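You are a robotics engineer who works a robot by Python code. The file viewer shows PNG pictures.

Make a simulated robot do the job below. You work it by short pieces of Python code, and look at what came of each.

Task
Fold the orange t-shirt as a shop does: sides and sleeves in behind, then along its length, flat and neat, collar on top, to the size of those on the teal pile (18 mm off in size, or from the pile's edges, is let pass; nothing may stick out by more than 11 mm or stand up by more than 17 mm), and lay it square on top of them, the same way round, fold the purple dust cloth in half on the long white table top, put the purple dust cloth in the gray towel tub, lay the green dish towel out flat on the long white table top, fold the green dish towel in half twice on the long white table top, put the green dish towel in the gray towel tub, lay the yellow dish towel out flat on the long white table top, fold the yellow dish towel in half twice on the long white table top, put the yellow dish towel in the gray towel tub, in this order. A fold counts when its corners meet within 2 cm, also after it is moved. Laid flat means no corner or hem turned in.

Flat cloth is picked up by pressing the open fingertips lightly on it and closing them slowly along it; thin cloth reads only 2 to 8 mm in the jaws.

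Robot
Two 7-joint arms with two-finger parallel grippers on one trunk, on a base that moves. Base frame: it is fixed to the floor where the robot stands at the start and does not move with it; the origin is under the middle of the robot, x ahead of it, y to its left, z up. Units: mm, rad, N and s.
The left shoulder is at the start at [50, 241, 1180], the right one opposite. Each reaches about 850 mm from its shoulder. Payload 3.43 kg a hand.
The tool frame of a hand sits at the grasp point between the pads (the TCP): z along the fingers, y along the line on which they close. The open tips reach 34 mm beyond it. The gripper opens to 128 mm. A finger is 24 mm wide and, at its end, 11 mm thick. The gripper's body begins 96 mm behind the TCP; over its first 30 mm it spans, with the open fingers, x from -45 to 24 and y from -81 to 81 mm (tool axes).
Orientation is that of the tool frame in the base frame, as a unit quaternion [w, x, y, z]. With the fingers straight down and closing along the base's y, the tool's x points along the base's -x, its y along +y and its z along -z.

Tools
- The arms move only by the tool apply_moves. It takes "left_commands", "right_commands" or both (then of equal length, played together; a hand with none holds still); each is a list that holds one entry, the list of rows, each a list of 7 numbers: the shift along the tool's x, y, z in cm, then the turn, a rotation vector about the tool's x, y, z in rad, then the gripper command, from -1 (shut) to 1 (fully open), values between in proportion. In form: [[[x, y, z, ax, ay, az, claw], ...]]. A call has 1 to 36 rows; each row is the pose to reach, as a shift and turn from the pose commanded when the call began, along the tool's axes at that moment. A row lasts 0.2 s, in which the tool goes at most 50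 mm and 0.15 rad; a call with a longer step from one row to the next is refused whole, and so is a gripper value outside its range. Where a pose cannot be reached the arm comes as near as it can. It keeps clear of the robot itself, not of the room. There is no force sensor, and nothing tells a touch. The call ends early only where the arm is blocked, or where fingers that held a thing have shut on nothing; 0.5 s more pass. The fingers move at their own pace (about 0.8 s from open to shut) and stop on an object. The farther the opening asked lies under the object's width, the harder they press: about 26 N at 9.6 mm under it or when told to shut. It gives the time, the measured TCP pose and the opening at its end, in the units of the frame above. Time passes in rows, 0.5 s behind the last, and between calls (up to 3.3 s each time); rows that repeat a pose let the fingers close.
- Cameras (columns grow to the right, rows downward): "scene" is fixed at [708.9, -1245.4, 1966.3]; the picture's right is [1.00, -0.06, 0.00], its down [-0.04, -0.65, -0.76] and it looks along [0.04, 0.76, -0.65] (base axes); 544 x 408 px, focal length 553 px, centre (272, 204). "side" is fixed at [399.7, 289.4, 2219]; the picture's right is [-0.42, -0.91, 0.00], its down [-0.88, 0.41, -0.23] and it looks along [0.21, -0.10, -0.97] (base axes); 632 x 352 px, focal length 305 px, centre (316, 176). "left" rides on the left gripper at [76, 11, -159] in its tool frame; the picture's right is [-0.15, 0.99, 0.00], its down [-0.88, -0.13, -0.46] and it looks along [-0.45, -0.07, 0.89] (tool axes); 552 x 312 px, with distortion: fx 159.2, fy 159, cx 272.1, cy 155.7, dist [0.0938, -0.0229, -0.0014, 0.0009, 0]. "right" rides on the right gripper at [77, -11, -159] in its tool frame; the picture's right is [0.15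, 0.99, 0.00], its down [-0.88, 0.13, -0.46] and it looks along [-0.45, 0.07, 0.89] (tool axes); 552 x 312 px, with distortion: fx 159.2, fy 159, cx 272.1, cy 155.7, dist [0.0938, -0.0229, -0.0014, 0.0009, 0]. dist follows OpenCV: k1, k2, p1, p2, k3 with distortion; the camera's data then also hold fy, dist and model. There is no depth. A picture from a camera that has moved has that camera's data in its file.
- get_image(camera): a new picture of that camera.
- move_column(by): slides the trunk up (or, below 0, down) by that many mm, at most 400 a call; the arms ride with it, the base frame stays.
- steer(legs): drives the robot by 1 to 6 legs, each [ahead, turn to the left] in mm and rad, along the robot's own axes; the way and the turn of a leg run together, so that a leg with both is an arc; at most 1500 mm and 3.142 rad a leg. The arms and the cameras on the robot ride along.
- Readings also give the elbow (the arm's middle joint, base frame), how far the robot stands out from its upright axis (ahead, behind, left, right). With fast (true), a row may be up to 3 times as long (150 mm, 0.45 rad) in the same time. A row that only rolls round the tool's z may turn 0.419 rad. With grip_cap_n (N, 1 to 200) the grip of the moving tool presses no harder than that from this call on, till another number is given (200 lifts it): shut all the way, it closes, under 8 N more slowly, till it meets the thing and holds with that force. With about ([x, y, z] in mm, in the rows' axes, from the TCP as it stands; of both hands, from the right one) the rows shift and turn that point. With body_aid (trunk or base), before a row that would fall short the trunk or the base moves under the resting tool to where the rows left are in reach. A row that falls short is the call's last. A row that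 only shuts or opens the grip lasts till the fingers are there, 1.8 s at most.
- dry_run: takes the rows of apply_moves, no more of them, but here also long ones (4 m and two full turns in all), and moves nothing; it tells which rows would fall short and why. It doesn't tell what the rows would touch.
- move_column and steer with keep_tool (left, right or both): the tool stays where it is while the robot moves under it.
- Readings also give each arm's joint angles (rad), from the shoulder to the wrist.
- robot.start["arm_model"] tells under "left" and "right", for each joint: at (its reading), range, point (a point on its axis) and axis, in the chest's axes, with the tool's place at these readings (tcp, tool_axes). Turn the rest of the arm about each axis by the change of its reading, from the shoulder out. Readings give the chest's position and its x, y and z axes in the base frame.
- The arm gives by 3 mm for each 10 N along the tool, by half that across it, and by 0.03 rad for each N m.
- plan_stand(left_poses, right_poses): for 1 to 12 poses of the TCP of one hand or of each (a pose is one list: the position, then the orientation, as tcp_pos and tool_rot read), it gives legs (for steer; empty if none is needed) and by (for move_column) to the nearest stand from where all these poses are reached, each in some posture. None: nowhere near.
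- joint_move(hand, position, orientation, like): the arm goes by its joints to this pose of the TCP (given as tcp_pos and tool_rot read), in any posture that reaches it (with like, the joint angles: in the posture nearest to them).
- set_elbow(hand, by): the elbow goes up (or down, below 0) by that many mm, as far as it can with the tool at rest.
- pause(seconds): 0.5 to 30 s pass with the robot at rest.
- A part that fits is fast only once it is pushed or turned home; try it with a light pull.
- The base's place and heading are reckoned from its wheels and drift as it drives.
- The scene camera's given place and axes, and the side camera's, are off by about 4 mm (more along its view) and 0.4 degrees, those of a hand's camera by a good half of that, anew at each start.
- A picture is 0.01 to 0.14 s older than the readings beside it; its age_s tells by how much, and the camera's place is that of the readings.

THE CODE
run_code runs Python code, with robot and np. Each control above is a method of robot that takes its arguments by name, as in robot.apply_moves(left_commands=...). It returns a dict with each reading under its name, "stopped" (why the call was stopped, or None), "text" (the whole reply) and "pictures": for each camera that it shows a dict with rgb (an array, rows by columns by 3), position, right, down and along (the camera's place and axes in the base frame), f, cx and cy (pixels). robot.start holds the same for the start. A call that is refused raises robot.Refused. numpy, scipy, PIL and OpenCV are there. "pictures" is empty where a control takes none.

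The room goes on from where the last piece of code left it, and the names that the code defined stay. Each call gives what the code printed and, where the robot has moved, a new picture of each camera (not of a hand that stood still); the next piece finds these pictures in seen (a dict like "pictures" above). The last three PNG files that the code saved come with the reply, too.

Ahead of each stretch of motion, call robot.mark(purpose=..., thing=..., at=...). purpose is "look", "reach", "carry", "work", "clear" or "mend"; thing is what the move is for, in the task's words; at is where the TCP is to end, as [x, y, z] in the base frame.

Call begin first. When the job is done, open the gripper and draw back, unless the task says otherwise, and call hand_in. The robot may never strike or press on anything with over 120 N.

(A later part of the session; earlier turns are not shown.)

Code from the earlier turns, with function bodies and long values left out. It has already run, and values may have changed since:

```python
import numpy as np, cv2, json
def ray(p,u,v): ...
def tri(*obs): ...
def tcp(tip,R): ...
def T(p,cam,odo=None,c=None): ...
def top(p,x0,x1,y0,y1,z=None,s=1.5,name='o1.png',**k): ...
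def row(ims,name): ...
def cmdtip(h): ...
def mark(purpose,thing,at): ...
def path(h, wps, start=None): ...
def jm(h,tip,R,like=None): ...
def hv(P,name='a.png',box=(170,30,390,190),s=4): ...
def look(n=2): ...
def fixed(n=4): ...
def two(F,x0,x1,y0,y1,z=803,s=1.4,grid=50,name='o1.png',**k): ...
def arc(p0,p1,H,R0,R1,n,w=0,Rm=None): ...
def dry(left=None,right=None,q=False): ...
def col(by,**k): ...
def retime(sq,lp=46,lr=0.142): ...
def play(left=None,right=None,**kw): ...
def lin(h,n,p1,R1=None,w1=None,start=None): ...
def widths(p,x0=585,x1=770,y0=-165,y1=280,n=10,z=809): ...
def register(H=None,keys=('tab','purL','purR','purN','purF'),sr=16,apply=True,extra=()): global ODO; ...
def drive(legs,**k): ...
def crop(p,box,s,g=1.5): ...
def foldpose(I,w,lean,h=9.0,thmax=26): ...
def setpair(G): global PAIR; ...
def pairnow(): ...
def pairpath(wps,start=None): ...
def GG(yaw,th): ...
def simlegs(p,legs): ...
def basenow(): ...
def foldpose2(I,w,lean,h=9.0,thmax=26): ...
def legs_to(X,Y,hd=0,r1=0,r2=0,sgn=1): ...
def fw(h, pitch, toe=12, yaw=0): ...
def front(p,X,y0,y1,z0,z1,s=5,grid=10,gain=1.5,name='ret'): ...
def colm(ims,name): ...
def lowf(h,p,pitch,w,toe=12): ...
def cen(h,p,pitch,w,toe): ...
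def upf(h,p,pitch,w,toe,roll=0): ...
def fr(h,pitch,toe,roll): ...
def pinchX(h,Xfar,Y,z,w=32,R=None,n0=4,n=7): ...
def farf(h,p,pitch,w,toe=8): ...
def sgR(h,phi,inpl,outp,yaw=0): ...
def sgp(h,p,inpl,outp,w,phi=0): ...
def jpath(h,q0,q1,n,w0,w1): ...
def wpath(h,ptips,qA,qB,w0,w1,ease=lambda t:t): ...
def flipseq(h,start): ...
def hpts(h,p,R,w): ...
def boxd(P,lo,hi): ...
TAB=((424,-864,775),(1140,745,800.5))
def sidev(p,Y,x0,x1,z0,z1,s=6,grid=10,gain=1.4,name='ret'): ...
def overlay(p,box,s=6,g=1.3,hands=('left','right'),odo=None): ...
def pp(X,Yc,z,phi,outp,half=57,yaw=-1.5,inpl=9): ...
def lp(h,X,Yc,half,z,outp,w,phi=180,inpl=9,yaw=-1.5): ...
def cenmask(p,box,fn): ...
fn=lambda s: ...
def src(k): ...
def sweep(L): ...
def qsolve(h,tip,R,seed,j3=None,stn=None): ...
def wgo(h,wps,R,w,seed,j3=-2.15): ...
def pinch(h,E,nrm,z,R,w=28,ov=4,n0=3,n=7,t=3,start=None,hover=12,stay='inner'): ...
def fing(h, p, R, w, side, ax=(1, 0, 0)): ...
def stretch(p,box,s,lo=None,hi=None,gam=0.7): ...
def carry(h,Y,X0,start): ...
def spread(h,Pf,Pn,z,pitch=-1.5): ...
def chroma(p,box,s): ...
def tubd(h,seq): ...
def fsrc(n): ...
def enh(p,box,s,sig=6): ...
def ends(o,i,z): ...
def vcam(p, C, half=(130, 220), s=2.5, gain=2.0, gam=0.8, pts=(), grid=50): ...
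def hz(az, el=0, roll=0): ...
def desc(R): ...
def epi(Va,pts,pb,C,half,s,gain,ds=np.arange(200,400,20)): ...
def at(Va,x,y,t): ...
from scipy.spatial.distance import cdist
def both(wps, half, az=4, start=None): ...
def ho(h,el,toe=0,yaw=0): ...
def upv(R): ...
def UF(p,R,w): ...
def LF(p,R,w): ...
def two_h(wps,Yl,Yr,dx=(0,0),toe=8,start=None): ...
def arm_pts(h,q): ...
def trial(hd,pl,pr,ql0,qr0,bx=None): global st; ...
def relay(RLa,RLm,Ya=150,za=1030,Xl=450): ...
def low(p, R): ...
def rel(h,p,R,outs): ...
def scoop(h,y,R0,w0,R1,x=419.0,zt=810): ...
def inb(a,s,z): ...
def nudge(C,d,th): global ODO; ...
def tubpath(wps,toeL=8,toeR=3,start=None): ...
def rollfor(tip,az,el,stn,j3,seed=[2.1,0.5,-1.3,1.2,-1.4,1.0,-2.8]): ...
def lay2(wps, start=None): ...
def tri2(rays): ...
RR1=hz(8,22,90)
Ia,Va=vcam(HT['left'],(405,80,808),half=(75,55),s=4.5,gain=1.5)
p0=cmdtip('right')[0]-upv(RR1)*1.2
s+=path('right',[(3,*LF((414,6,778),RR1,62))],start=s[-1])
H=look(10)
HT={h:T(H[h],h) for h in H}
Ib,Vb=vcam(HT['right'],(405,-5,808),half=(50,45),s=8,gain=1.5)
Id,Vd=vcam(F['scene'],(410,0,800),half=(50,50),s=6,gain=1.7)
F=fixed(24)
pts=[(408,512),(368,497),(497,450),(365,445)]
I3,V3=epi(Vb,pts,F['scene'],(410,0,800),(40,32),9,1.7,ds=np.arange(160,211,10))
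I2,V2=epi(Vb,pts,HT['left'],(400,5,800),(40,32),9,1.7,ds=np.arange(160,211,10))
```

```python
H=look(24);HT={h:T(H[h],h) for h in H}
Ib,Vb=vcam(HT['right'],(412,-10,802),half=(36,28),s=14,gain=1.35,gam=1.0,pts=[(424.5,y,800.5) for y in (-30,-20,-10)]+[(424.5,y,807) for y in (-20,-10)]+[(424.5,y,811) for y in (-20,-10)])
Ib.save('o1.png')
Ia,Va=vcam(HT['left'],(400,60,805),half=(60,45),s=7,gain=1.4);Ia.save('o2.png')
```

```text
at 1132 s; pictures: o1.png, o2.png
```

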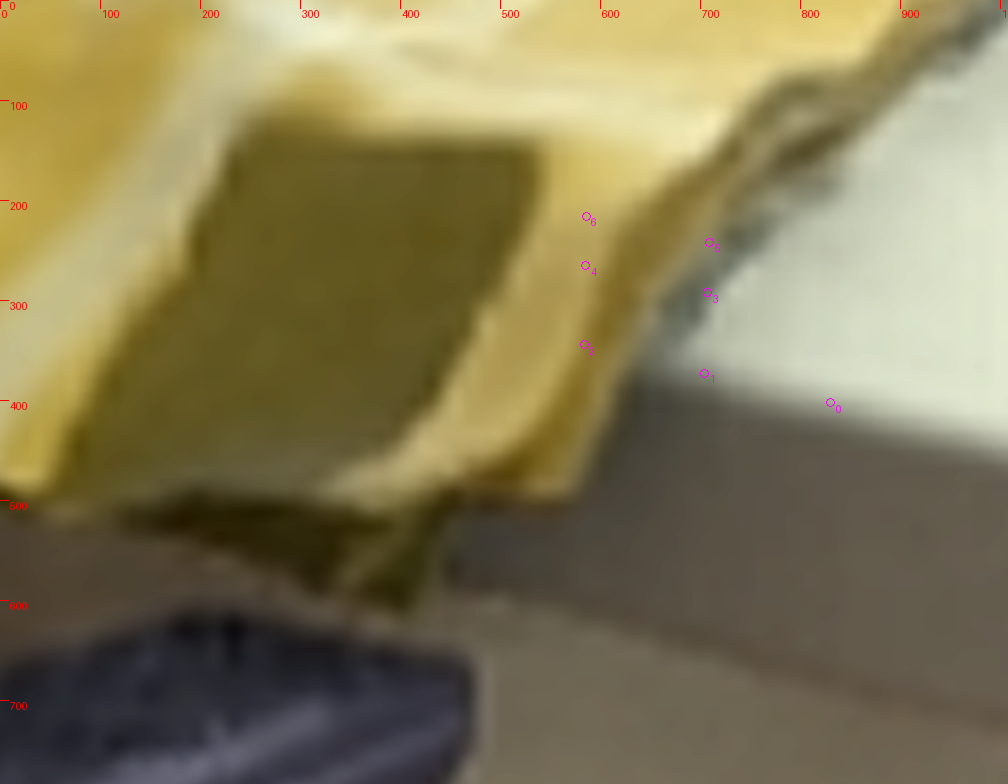

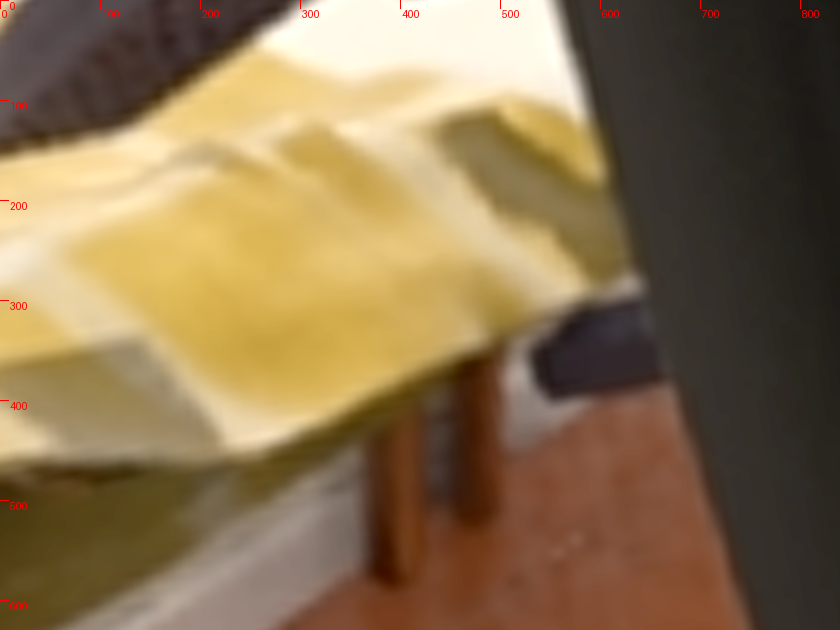

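```python
Ib,Vb=vcam(HT['right'],(400,20,802),half=(50,28),s=9,gain=1.35,gam=1.0)
Ia,Va=vcam(HT['left'],(400,30,802),half=(40,28),s=9,gain=1.3,gam=1.0)
row([Ib,Ia],'o1.png')
top(F['side'],370,450,-50,170,z=803,s=6,grid=10,gain=1.2,name='o2.png')
```

```text
at 1132 s; pictures: o1.png, o2.png
```

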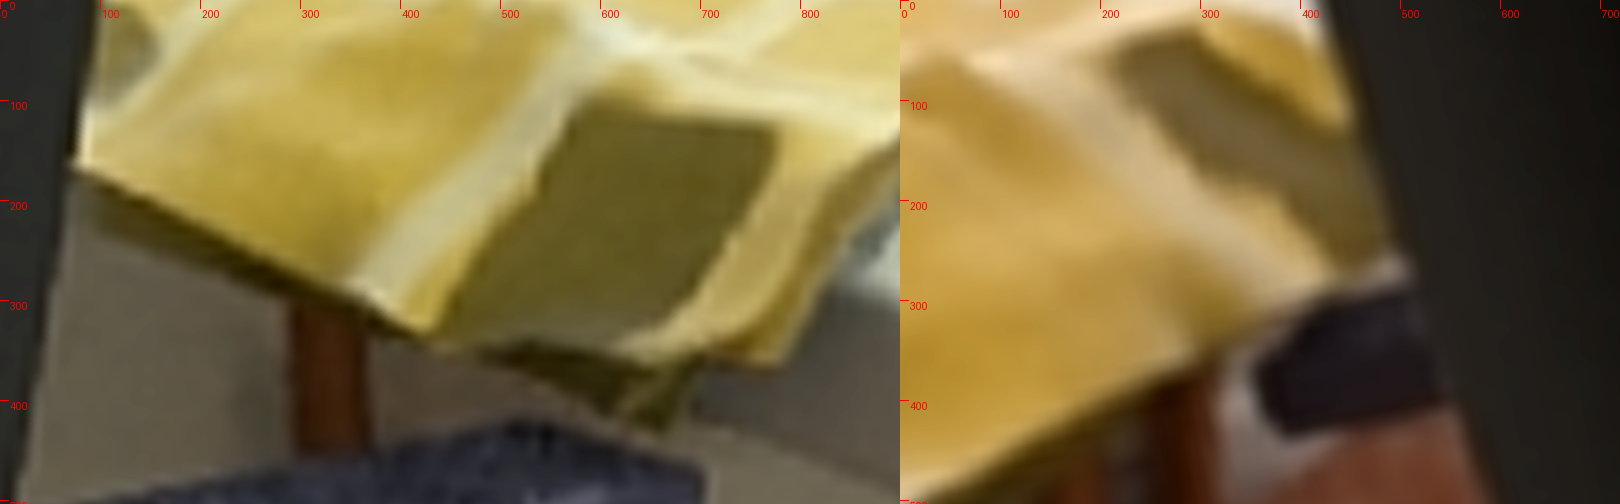

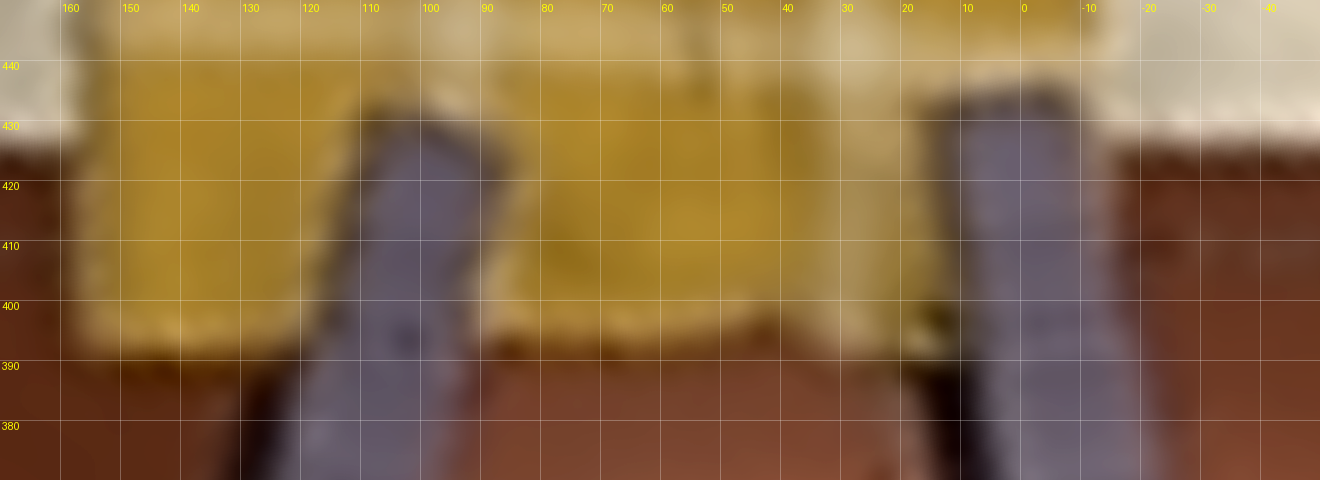

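```python
P1=tri(Vb(368,297),Va(390,302));P2=tri(Vb(435,337),Va(437,283));P3=tri(Vb(610,35),Va(125,65));print(P1,P2,P3)
for nm,a in(('4',(615,345)),('4b',(700,345)),('3',(785,362)),('2',(615,415)),('1',(668,432)),('4 mid',(530,340))):
    o,d=ray(*Vb(*a));print(nm,[((o+d*t).round().tolist(),round(float(np.linalg.norm(o+d*t-P1[0])))) for t in (170,175,180,185,190,195)])
```

```text
(array([396.4  ,  28.76 , 795.669]), [0.7, 0.7]) (array([396.293,  18.668, 794.146]), [0.8, 0.8]) (array([436.849,  24.77 , 816.114]), [0.4, 0.4])
4 [([386.0, -12.0, 807.0], 44), ([389.0, -9.0, 805.0], 40), ([393.0, -7.0, 803.0], 37), ([397.0, -5.0, 800.0], 34), ([400.0, -2.0, 798.0], 31), ([404.0, 0.0, 795.0], 30)]
4b [([390.0, -18.0, 808.0], 49), ([394.0, -16.0, 805.0], 46), ([398.0, -14.0, 803.0], 43), ([401.0, -12.0, 801.0], 41), ([405.0, -10.0, 798.0], 39), ([409.0, -7.0, 796.0], 38)]
3 [([393.0, -26.0, 807.0], 56), ([397.0, -24.0, 805.0], 53), ([401.0, -22.0, 802.0], 51), ([405.0, -20.0, 800.0], 49), ([409.0, -18.0, 797.0], 48), ([413.0, -16.0, 795.0], 47)]
2 [([383.0, -14.0, 802.0], 45), ([387.0, -11.0, 799.0], 42), ([390.0, -9.0, 796.0], 38), ([394.0, -7.0, 794.0], 36), ([397.0, -4.0, 791.0], 33), ([401.0, -2.0, 789.0], 32)]
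1 [([385.0, -18.0, 801.0], 49), ([389.0, -16.0, 798.0], 46), ([393.0, -14.0, 795.0], 43), ([396.0, -12.0, 793.0], 41), ([400.0, -10.0, 790.0], 39), ([403.0, -7.0, 788.0], 38)]
4 mid [([381.0, -5.0, 807.0], 39), ([385.0, -3.0, 805.0], 35), ([388.0, 0.0, 803.0], 31), ([392.0, 3.0, 800.0], 27), ([395.0, 5.0, 798.0], 24), ([399.0, 8.0, 796.0], 21)]
at 1132 s; pictures: none, as the robot has not moved
```

```python
y=-15
s=path('right',[(3,*LF((386,-10,779),RR1,56)),(3,*LF((382,y,795),RR1,36)),(3,*LF((396,y,797.5),RR1,30))])
assert dry(right=s)
mark('mend','yellow dish towel top corner',tcp(*LF((402,y,800),RR1,2)[:2]))
r=play(right=s)
H=look(12);HT={h:T(H[h],h) for h in H};F=fixed(12)
pR,RR=cmdtip('right');w=30
Lw=pR-upv(RR)*w/2
Ib,Vb=vcam(HT['right'],(402,-10,804),half=(36,28),s=11,gain=1.35,gam=1.0,pts=[Lw+12*RR[:,0],Lw-12*RR[:,0],(392,-10,804),(409,-18,797),(398,-5,792),(401,-8,789)])
Id,Vd=vcam(F['scene'],(405,-10,800),half=(40,38),s=8,gain=1.7)
row([Ib,Id],'o2.png')
```

```text
right steps (np.float64(15.0), 0.0) every row is in reach
t 1134.1 stopped None | base [-21. 165.] -3.9 chest z 1213.5
  left tip [407.6 106.8 795.8] err [-0.2 -0.2 -0.1] w 88.0 q [ 0.44  0.32 -1.51  1.9  -0.57 -1.35 -0.16] elb [179. 472. 942.]
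  right tip [401.8 -14.4 811.8] err [ 0.2 -0.2  0.4] w 29.2 q [ 0.53  0.91 -1.69  2.12 -0.83 -1.17  0.25] elb [ 100. -319. 1035.]
at 1134 s; pictures: scene, right, side, o2.png
```

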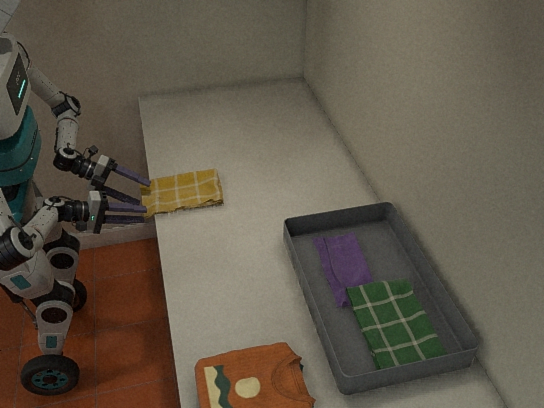

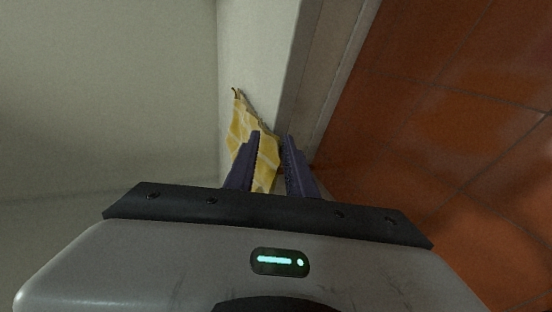

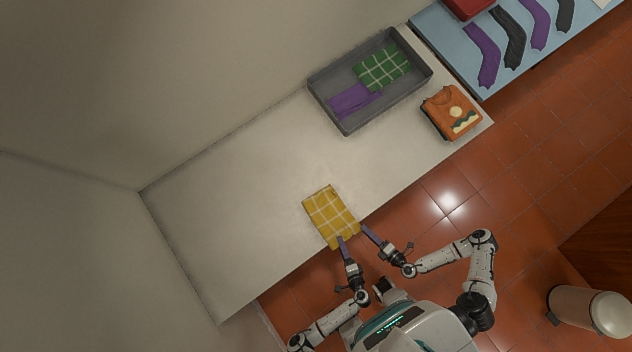

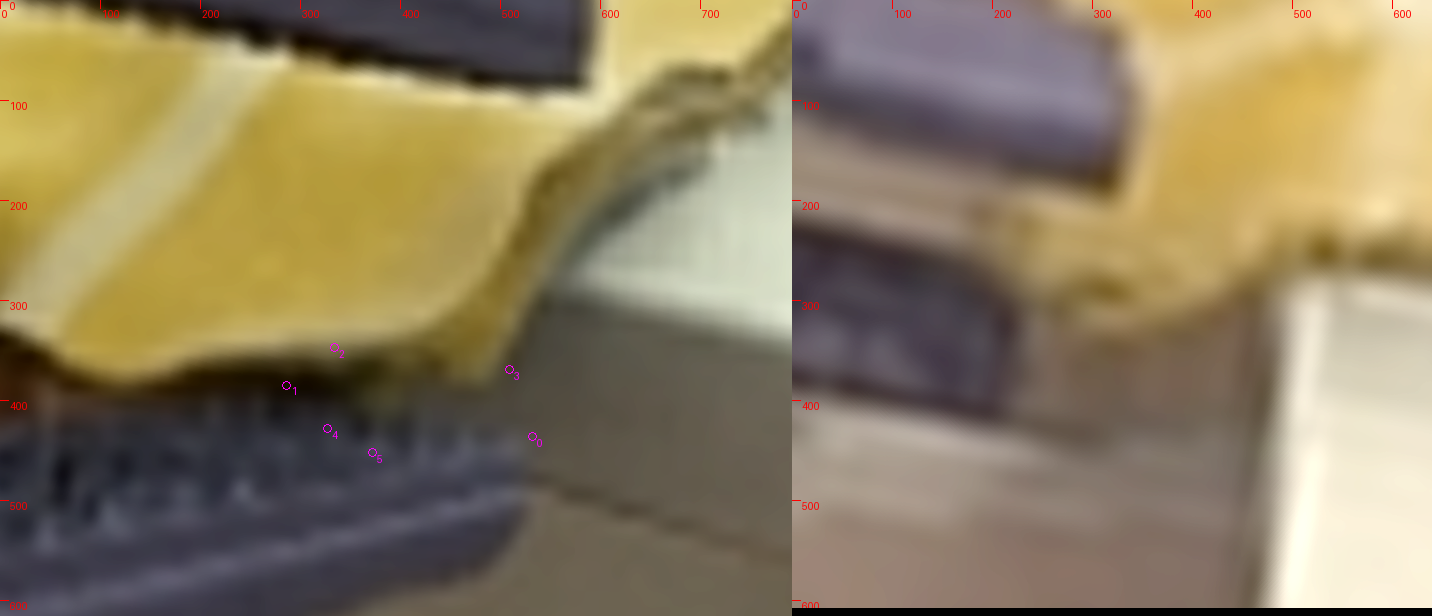

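```python
s=path('right',[(2,*LF((401,y,799),RR1,30)),(2,*LF((402,y,809),RR1,24))])
r=play(right=s)
H=look(12);HT={h:T(H[h],h) for h in H};F=fixed(12)
pR,RR=cmdtip('right');w=24
Lw=pR-upv(RR)*w/2
Ib,Vb=vcam(HT['right'],(402,-10,806),half=(36,28),s=11,gain=1.5,gam=0.9,pts=[Lw+12*RR[:,0],Lw-12*RR[:,0],(409,-18,797),(398,-5,792),(401,-8,789)])
Id,Vd=vcam(F['scene'],(405,-10,800),half=(40,38),s=8,gain=1.7)
row([Ib,Id],'o2.png')
```

```text
t 1135.5 stopped None | base [-21. 165.] -3.9 chest z 1213.5
  left tip [407.7 106.9 795.8] err [-0.2 -0.1 -0.1] w 88.0 q [ 0.44  0.32 -1.51  1.9  -0.57 -1.35 -0.16] elb [179. 472. 942.]
  right tip [407.  -14.6 820.4] err [ 0.5 -0.2  0.3] w 26.2 q [ 0.55  0.92 -1.68  2.14 -0.8  -1.16  0.22] elb [ 102. -321. 1038.]
at 1136 s; pictures: scene, right, side, o2.png
```

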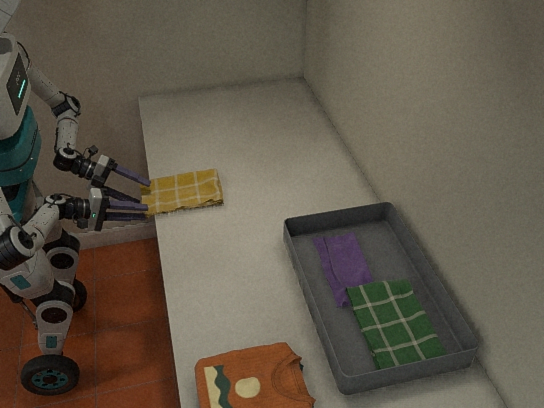

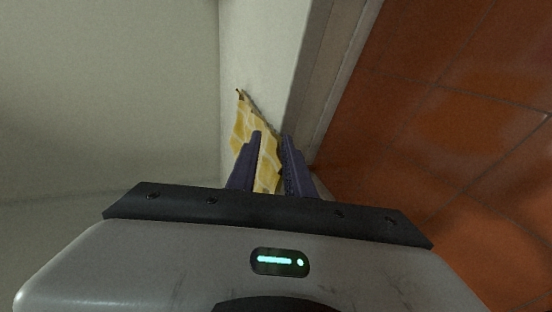

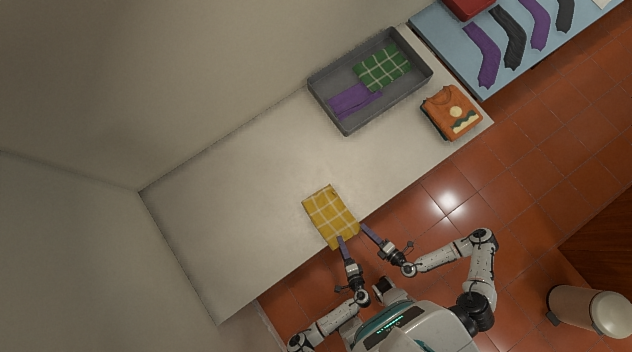

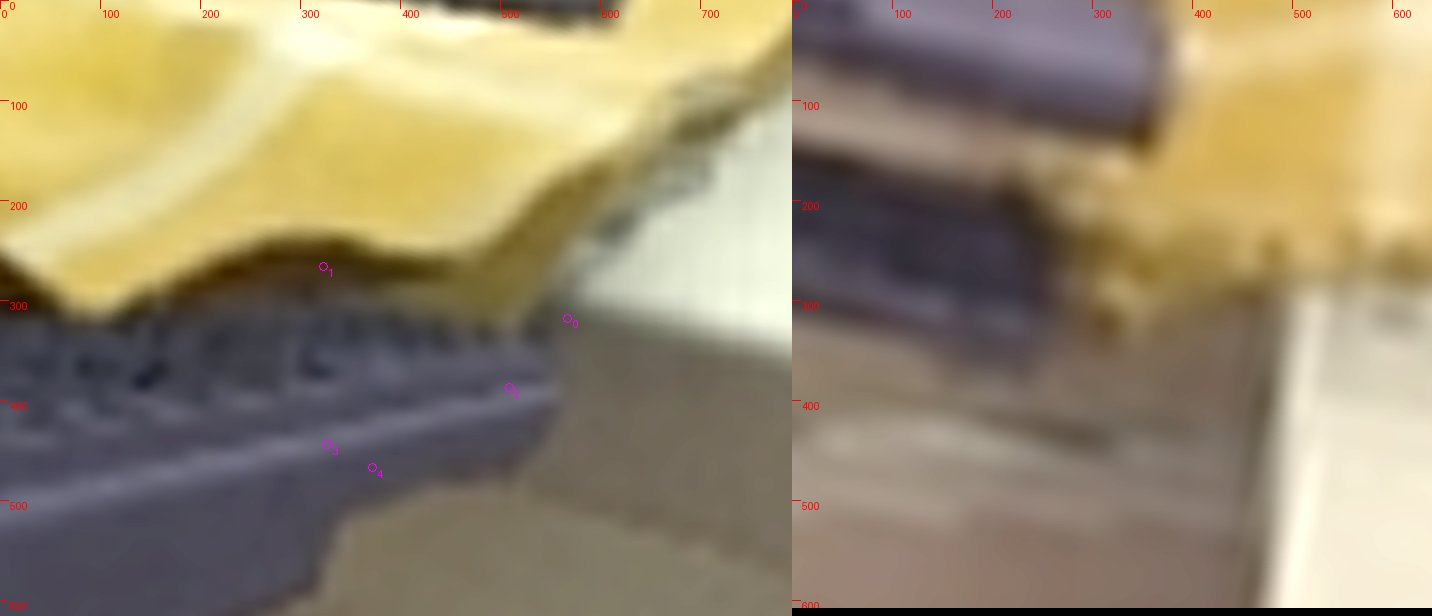

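```python
a=LF((404,y+2,810),RR1,12);b_=LF((404,y+2,811),RR1,3)
s=[LF((403,y+1,809.5),RR1,22)[:2]+(12,),(a[0],RR1,0),(b_[0],RR1,0),(b_[0],RR1,0),(b_[0],RR1,0)]
r=play(right=s)
H=look(12);HT={h:T(H[h],h) for h in H};F=fixed(12)
Ib,Vb=vcam(HT['right'],(402,-10,806),half=(36,28),s=11,gain=1.5,gam=0.9)
Id,Vd=vcam(F['scene'],(405,-10,800),half=(40,38),s=8,gain=1.7)
row([Ib,Id],'o2.png')
top(F['side'],370,470,-50,120,z=810,s=6,grid=10,gain=1.2,name='o1.png')
```

```text
t 1136.7 stopped None | base [-21. 165.] -3.9 chest z 1213.5
  left tip [407.7 106.9 795.8] err [-0.2 -0.1 -0.1] w 88.0 q [ 0.44  0.32 -1.51  1.9  -0.57 -1.35 -0.16] elb [179. 472. 942.]
  right tip [404.9 -12.9 812.9] err [0.3 0.1 0.5] w 1.5 q [ 0.53  0.91 -1.68  2.12 -0.82 -1.16  0.24] elb [ 101. -318. 1034.]
at 1137 s; pictures: scene, right, side, o2.png, o1.png
```

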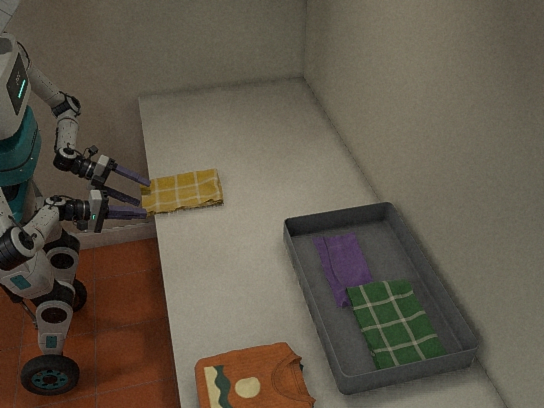

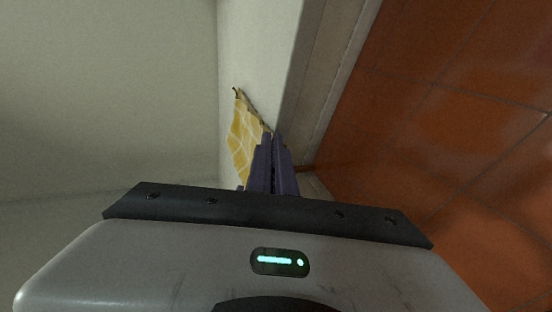

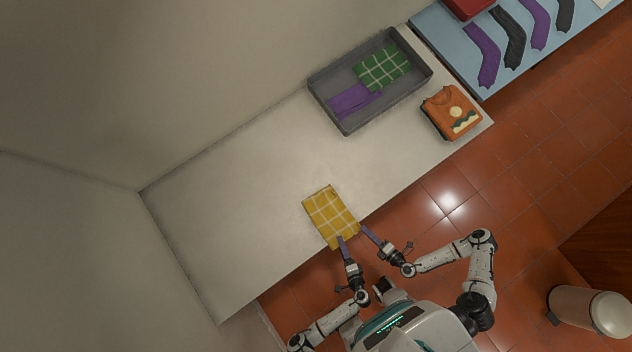

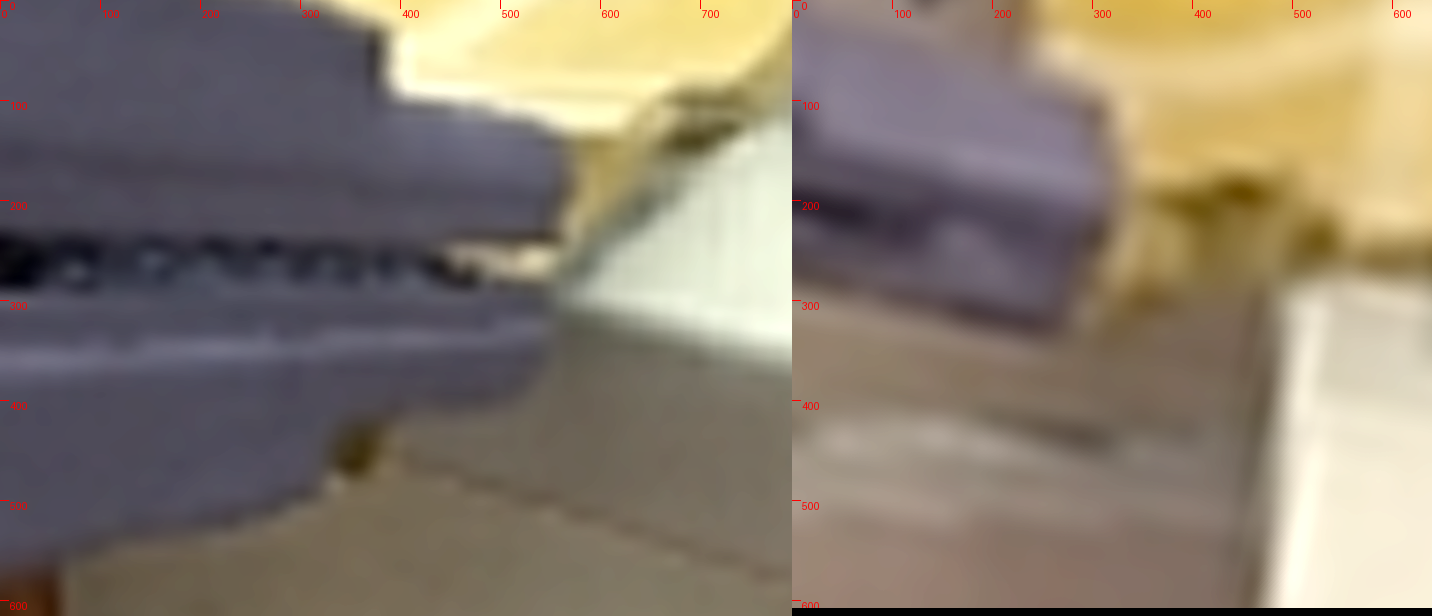

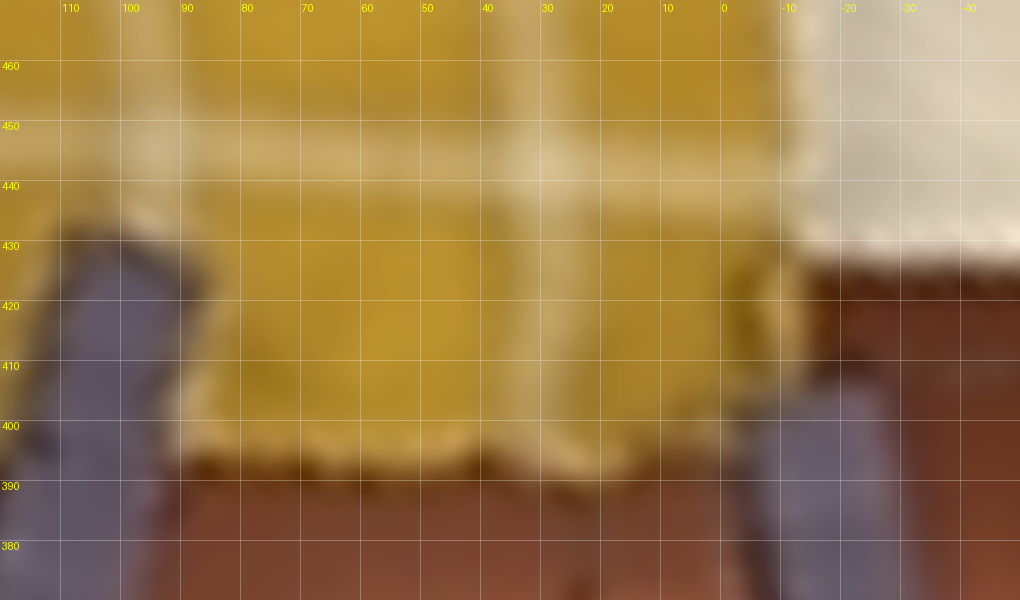

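```python
s=path('right',[(2,(404.5,-15,817),RR1,0),(3,(406,-22,818),RR1,0)])
r=play(right=s)
H=look(12);HT={h:T(H[h],h) for h in H};F0=F;F=fixed(12)
Ib,Vb=vcam(HT['right'],(402,-10,806),half=(36,28),s=11,gain=1.5,gam=0.9)
Id,Vd=vcam(F['scene'],(405,-10,800),half=(40,38),s=8,gain=1.7)
row([Ib,Id],'o2.png')
row([top(f['side'],370,680,-50,170,z=810,s=2.8,grid=20,gain=1.2,name='ret') for f in (F0,F)],'o1.png')
```

```text
t 1138.0 stopped None | base [-21. 165.] -3.9 chest z 1213.5
  left tip [407.7 106.9 795.8] err [-0.2 -0.1 -0.1] w 88.0 q [ 0.44  0.32 -1.51  1.9  -0.57 -1.35 -0.16] elb [179. 472. 942.]
  right tip [406.1 -22.5 818.6] err [ 0.1 -0.5  0.6] w 1.5 q [ 0.54  0.94 -1.67  2.14 -0.81 -1.14  0.24] elb [  97. -325. 1042.]
at 1138 s; pictures: scene, right, side, o2.png, o1.png
```

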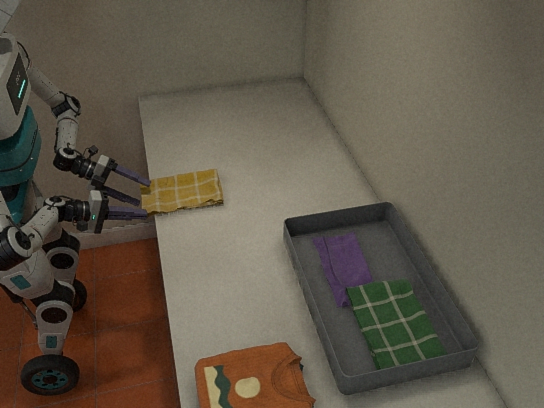

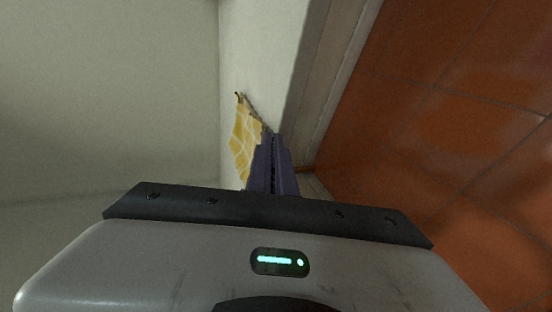

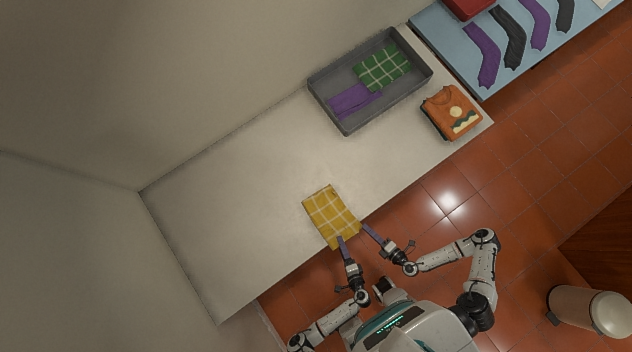

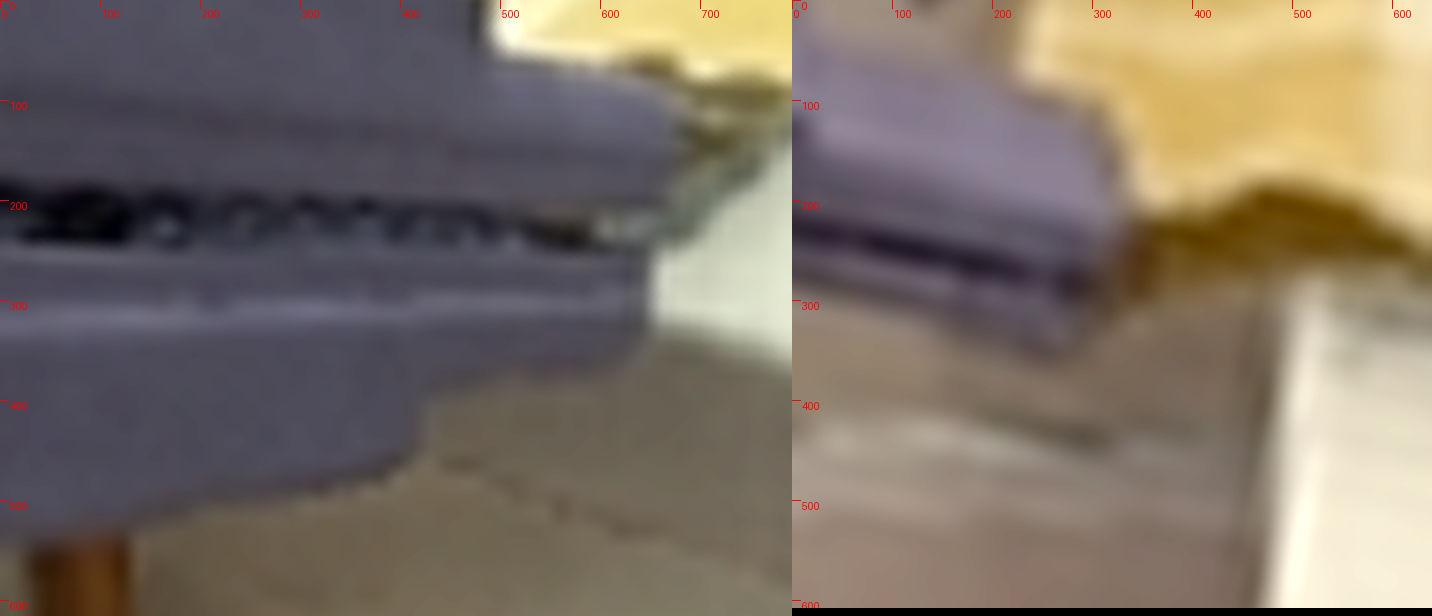

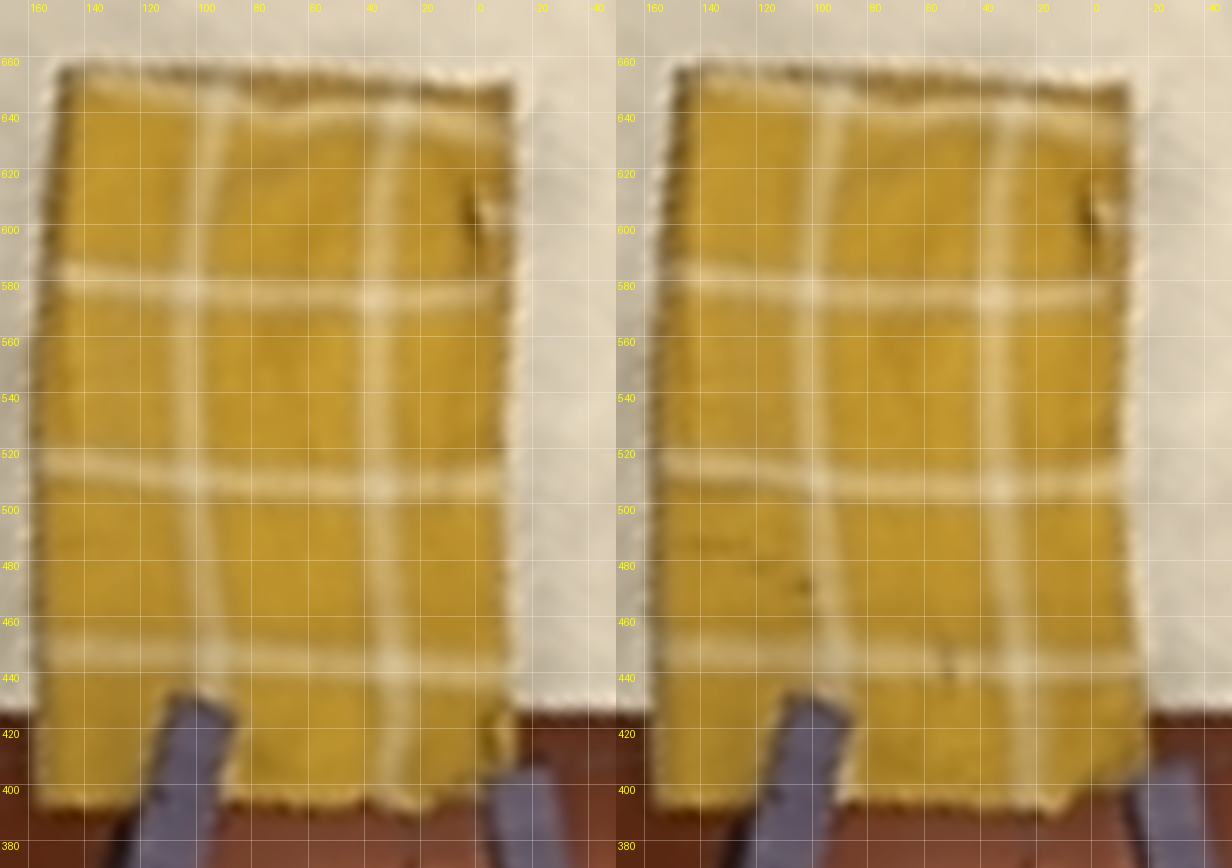

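```python
p0=cmdtip('right')[0]-upv(RR1)*0.8
s=rel('right',p0,RR1,[(2,(-8,-7,-6),26),(3,(-8,-10,-34),56)])
s+=path('right',[(3,*LF((416,-24,781),RR1,56))],start=s[-1])
print([round(float(boxd(hpts('right',*x),*TAB)),1) for x in s])
assert dry(right=s)
r=play(right=s)
H=look(16);HT={h:T(H[h],h) for h in H};F=fixed(16)
Ib,Vb=vcam(HT['right'],(402,-10,804),half=(36,28),s=11,gain=1.5,gam=0.9,pts=[(409,-18,797),(398,-5,792),(401,-8,789),(392,-10,804)])
Id,Vd=vcam(F['scene'],(405,-10,800),half=(40,38),s=8,gain=1.7)
row([Ib,Id],'o2.png')
top(F['side'],370,470,-50,120,z=803,s=6,grid=10,gain=1.2,name='o1.png')
```

```text
[21.9, 22.1, 21.8, 21.7, 25.0, 26.9, 25.1, 24.2, 24.6, 19.9, 11.1, 6.3]
right steps (np.float64(9.7), 0.0) every row is in reach
t 1140.9 stopped None | base [-21. 165.] -3.9 chest z 1213.7
  left tip [407.6 106.8 795.8] err [-0.2 -0.2 -0.1] w 88.0 q [ 0.44  0.32 -1.51  1.9  -0.57 -1.35 -0.16] elb [179. 472. 942.]
  right tip [426.5 -23.  807.7] err [ 0.1 -0.5  0.7] w 56.4 q [ 0.57  0.91 -1.67  2.06 -0.79 -1.1   0.27] elb [ 108. -320. 1040.]
at 1141 s; pictures: scene, right, side, o2.png, o1.png
```

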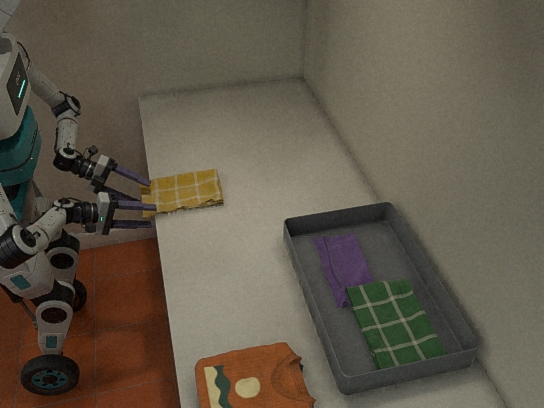

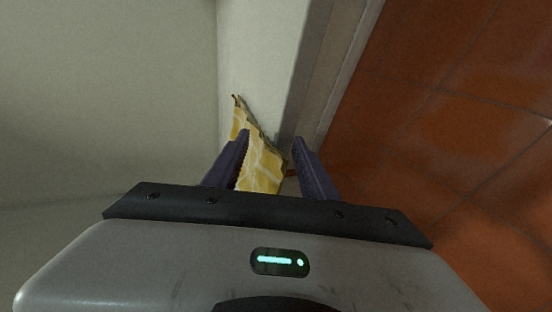

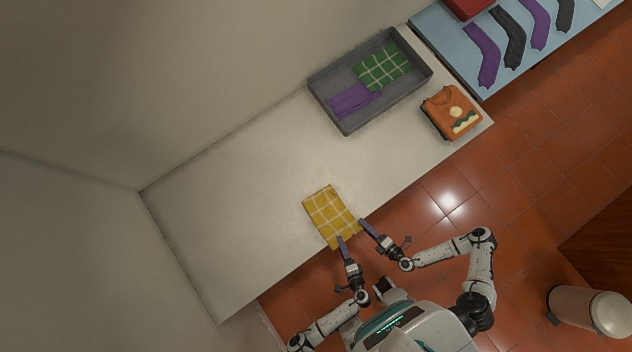

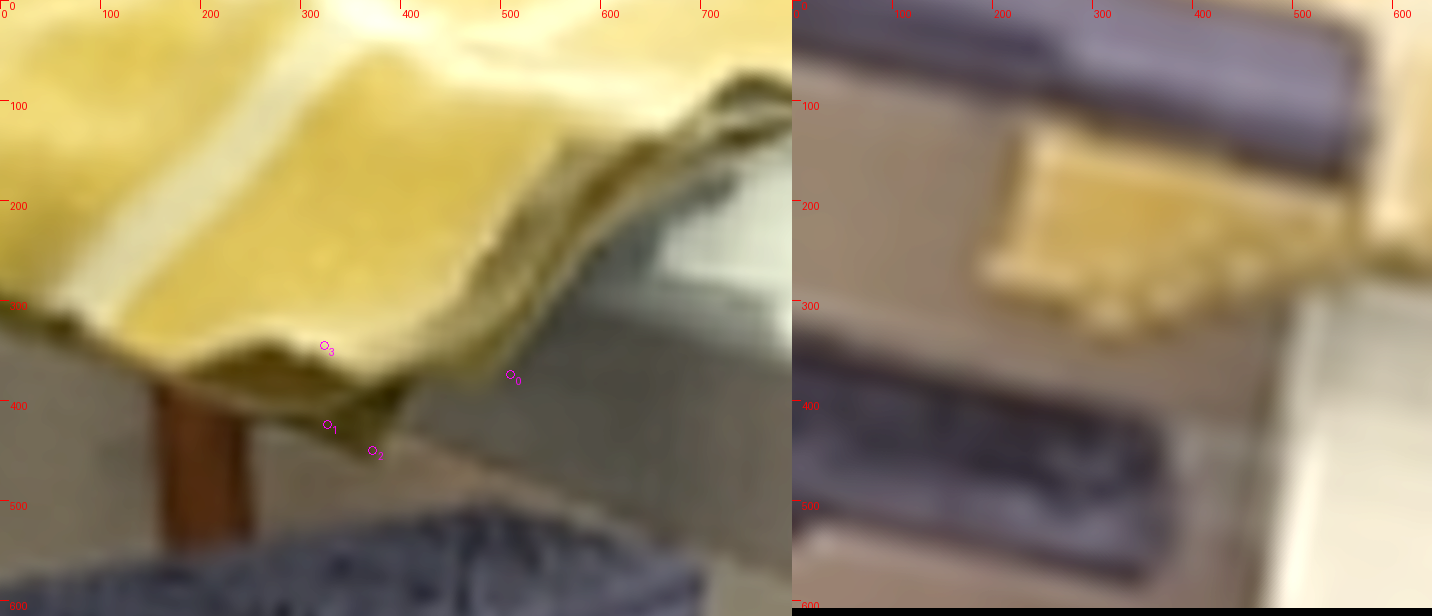

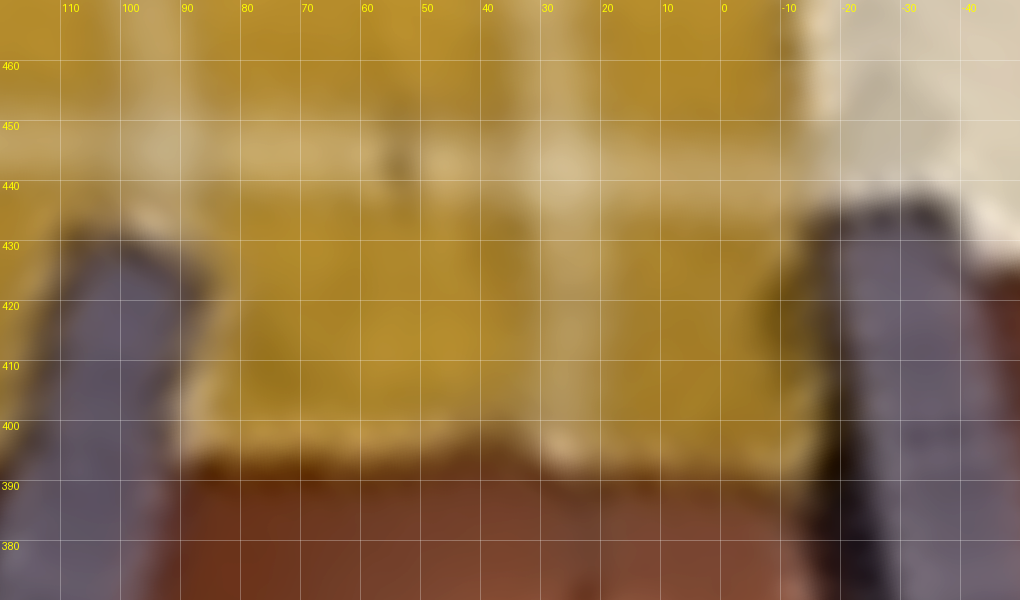

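```python
y=-22.5;RR2=hz(3,22,90)
s=path('right',[(2,*LF((420,y,795),RR2,40)),(3,*LF((420,y,804),RR2,22))])
a=LF((420,y,806),RR2,12);b_=LF((420,y,807),RR2,4)
s+=[(s[-1][0],RR2,12),(a[0],RR2,0),(b_[0],RR2,0),(b_[0],RR2,0),(b_[0],RR2,0)]
print([round(float(boxd(hpts('right',*x),*TAB)),1) for x in s],round(cdist(hpts('left',*cmdtip('left'),88),hpts('right',*s[-1])).min()))
r=play(right=s)
H=look(12);HT={h:T(H[h],h) for h in H};F=fixed(12)
Ib,Vb=vcam(HT['right'],(402,-10,804),half=(36,28),s=11,gain=1.5,gam=0.9)
Id,Vd=vcam(F['scene'],(405,-10,800),half=(40,38),s=8,gain=1.7)
row([Ib,Id],'o2.png')
```

```text
[4.9, 3.4, 3.1, 3.7, 4.9, 5.6, 5.3, 6.7, 6.7, 6.7] 66
t 1143.6 stopped None | base [-21. 165.] -3.9 chest z 1213.7
  left tip [407.7 106.9 795.8] err [-0.2 -0.1 -0.1] w 88.0 q [ 0.44  0.32 -1.51  1.9  -0.57 -1.35 -0.16] elb [179. 472. 942.]
  right tip [420.6 -23.1 808.9] err [-0.2 -0.7  0.1] w 2.5 q [ 0.54  0.86 -1.65  2.08 -0.77 -1.22  0.24] elb [ 109. -309. 1025.]
at 1144 s; pictures: scene, right, side, o2.png
```

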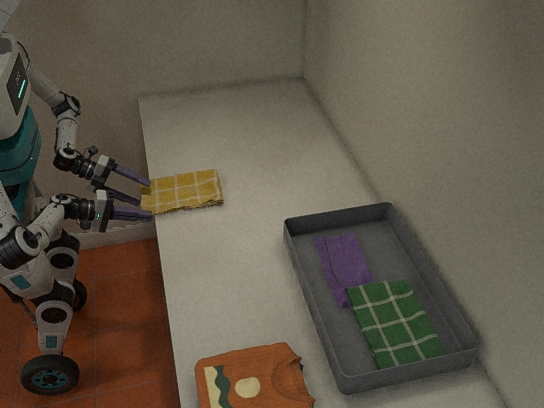

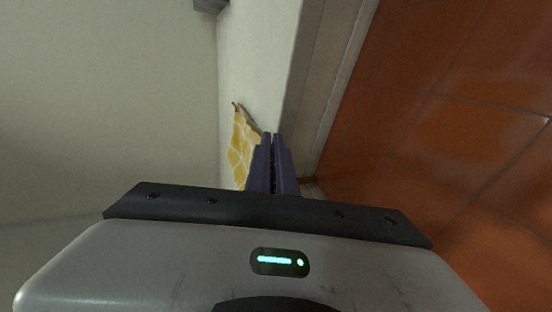

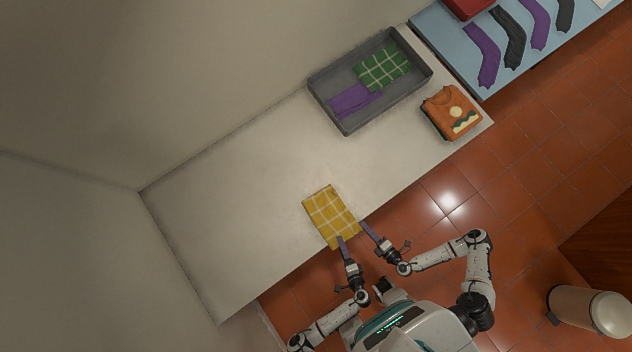

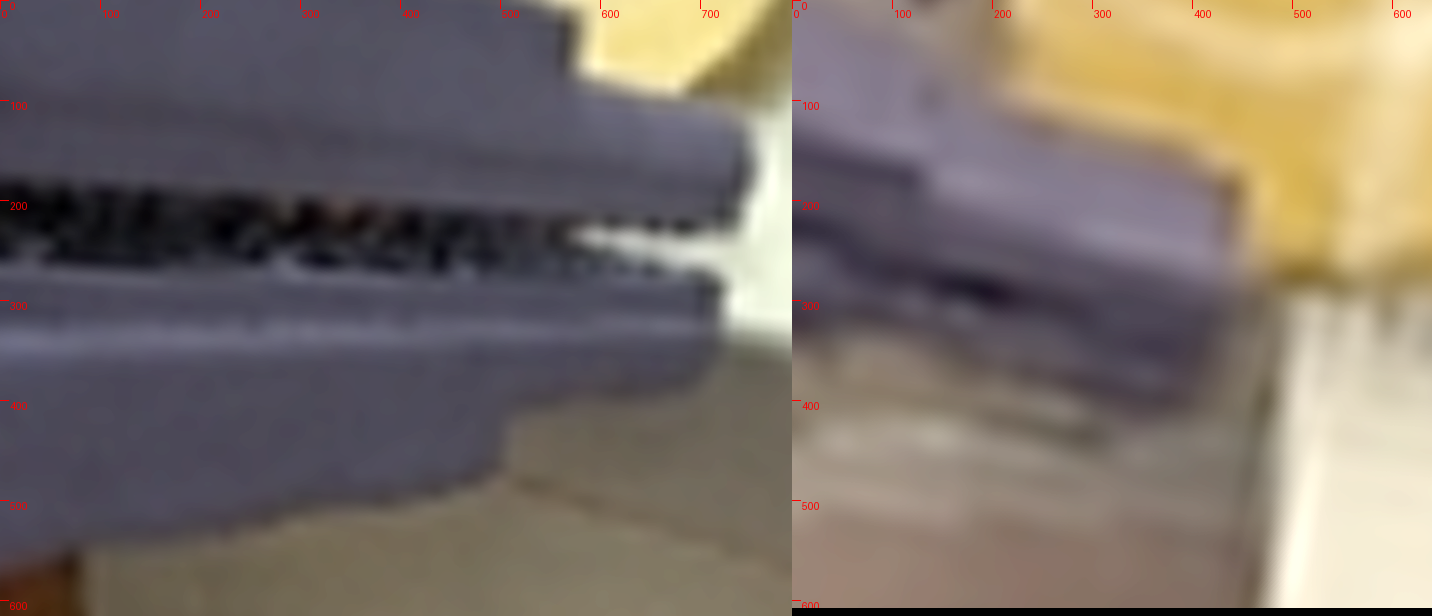

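```python
s=path('right',[(3,(419,-20,821),RR2,0),(4,(416.5,-3.5,822),RR2,0)])
p0=np.array([416.5,-3.5,822])-upv(RR2)*1.2
s+=rel('right',p0,RR2,[(4,(-36,2,0),26),(3,(-38,6,-36),62)])
s+=path('right',[(3,*LF((414,9,777),RR1,62))],start=s[-1])
print([round(float(boxd(hpts('right',*x),*TAB)),1) for x in s],min(round(cdist(hpts('left',*cmdtip('left'),88),hpts('right',*x)).min()) for x in s))
assert dry(right=s)
r=play(right=s)
H=look(16);HT={h:T(H[h],h) for h in H};F=fixed(16)
Ib,Vb=vcam(HT['right'],(402,-10,804),half=(36,28),s=11,gain=1.5,gam=0.9,pts=[(409,-18,797),(398,-5,792),(401,-8,789),(392,-10,804)])
Id,Vd=vcam(F['scene'],(405,-10,800),half=(40,38),s=8,gain=1.7)
row([Ib,Id],'o2.png')
row([top(F['side'],370,680,-50,170,z=810,s=2.2,grid=20,gain=1.2,name='ret'),vcam(F['scene'],(520,30,805),half=(160,110),s=2.7,gain=1.6)[0]],'o1.png')
```

```text
[7.2, 10.4, 13.3, 14.1, 14.9, 15.5, 15.8, 14.4, 14.6, 15.0, 15.3, 19.8, 31.1, 42.9, 47.9, 45.4, 44.3, 45.3, 35.7, 17.9, 8.3] 41
right steps (np.float64(17.9), 0.042) every row is in reach
t 1148.2 stopped None | base [-21. 165.] -3.9 chest z 1214.3
  left tip [407.5 106.9 795.7] err [-0.3 -0.2 -0.2] w 88.0 q [ 0.44  0.32 -1.51  1.89 -0.57 -1.35 -0.16] elb [179. 472. 943.]
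  right tip [426.5  10.1 806.9] err [ 1.  -0.5  1.1] w 61.6 q [ 0.57  0.8  -1.67  2.04 -0.76 -1.18  0.2 ] elb [ 121. -297. 1020.]
at 1148 s; pictures: scene, right, side, o2.png, o1.png
```

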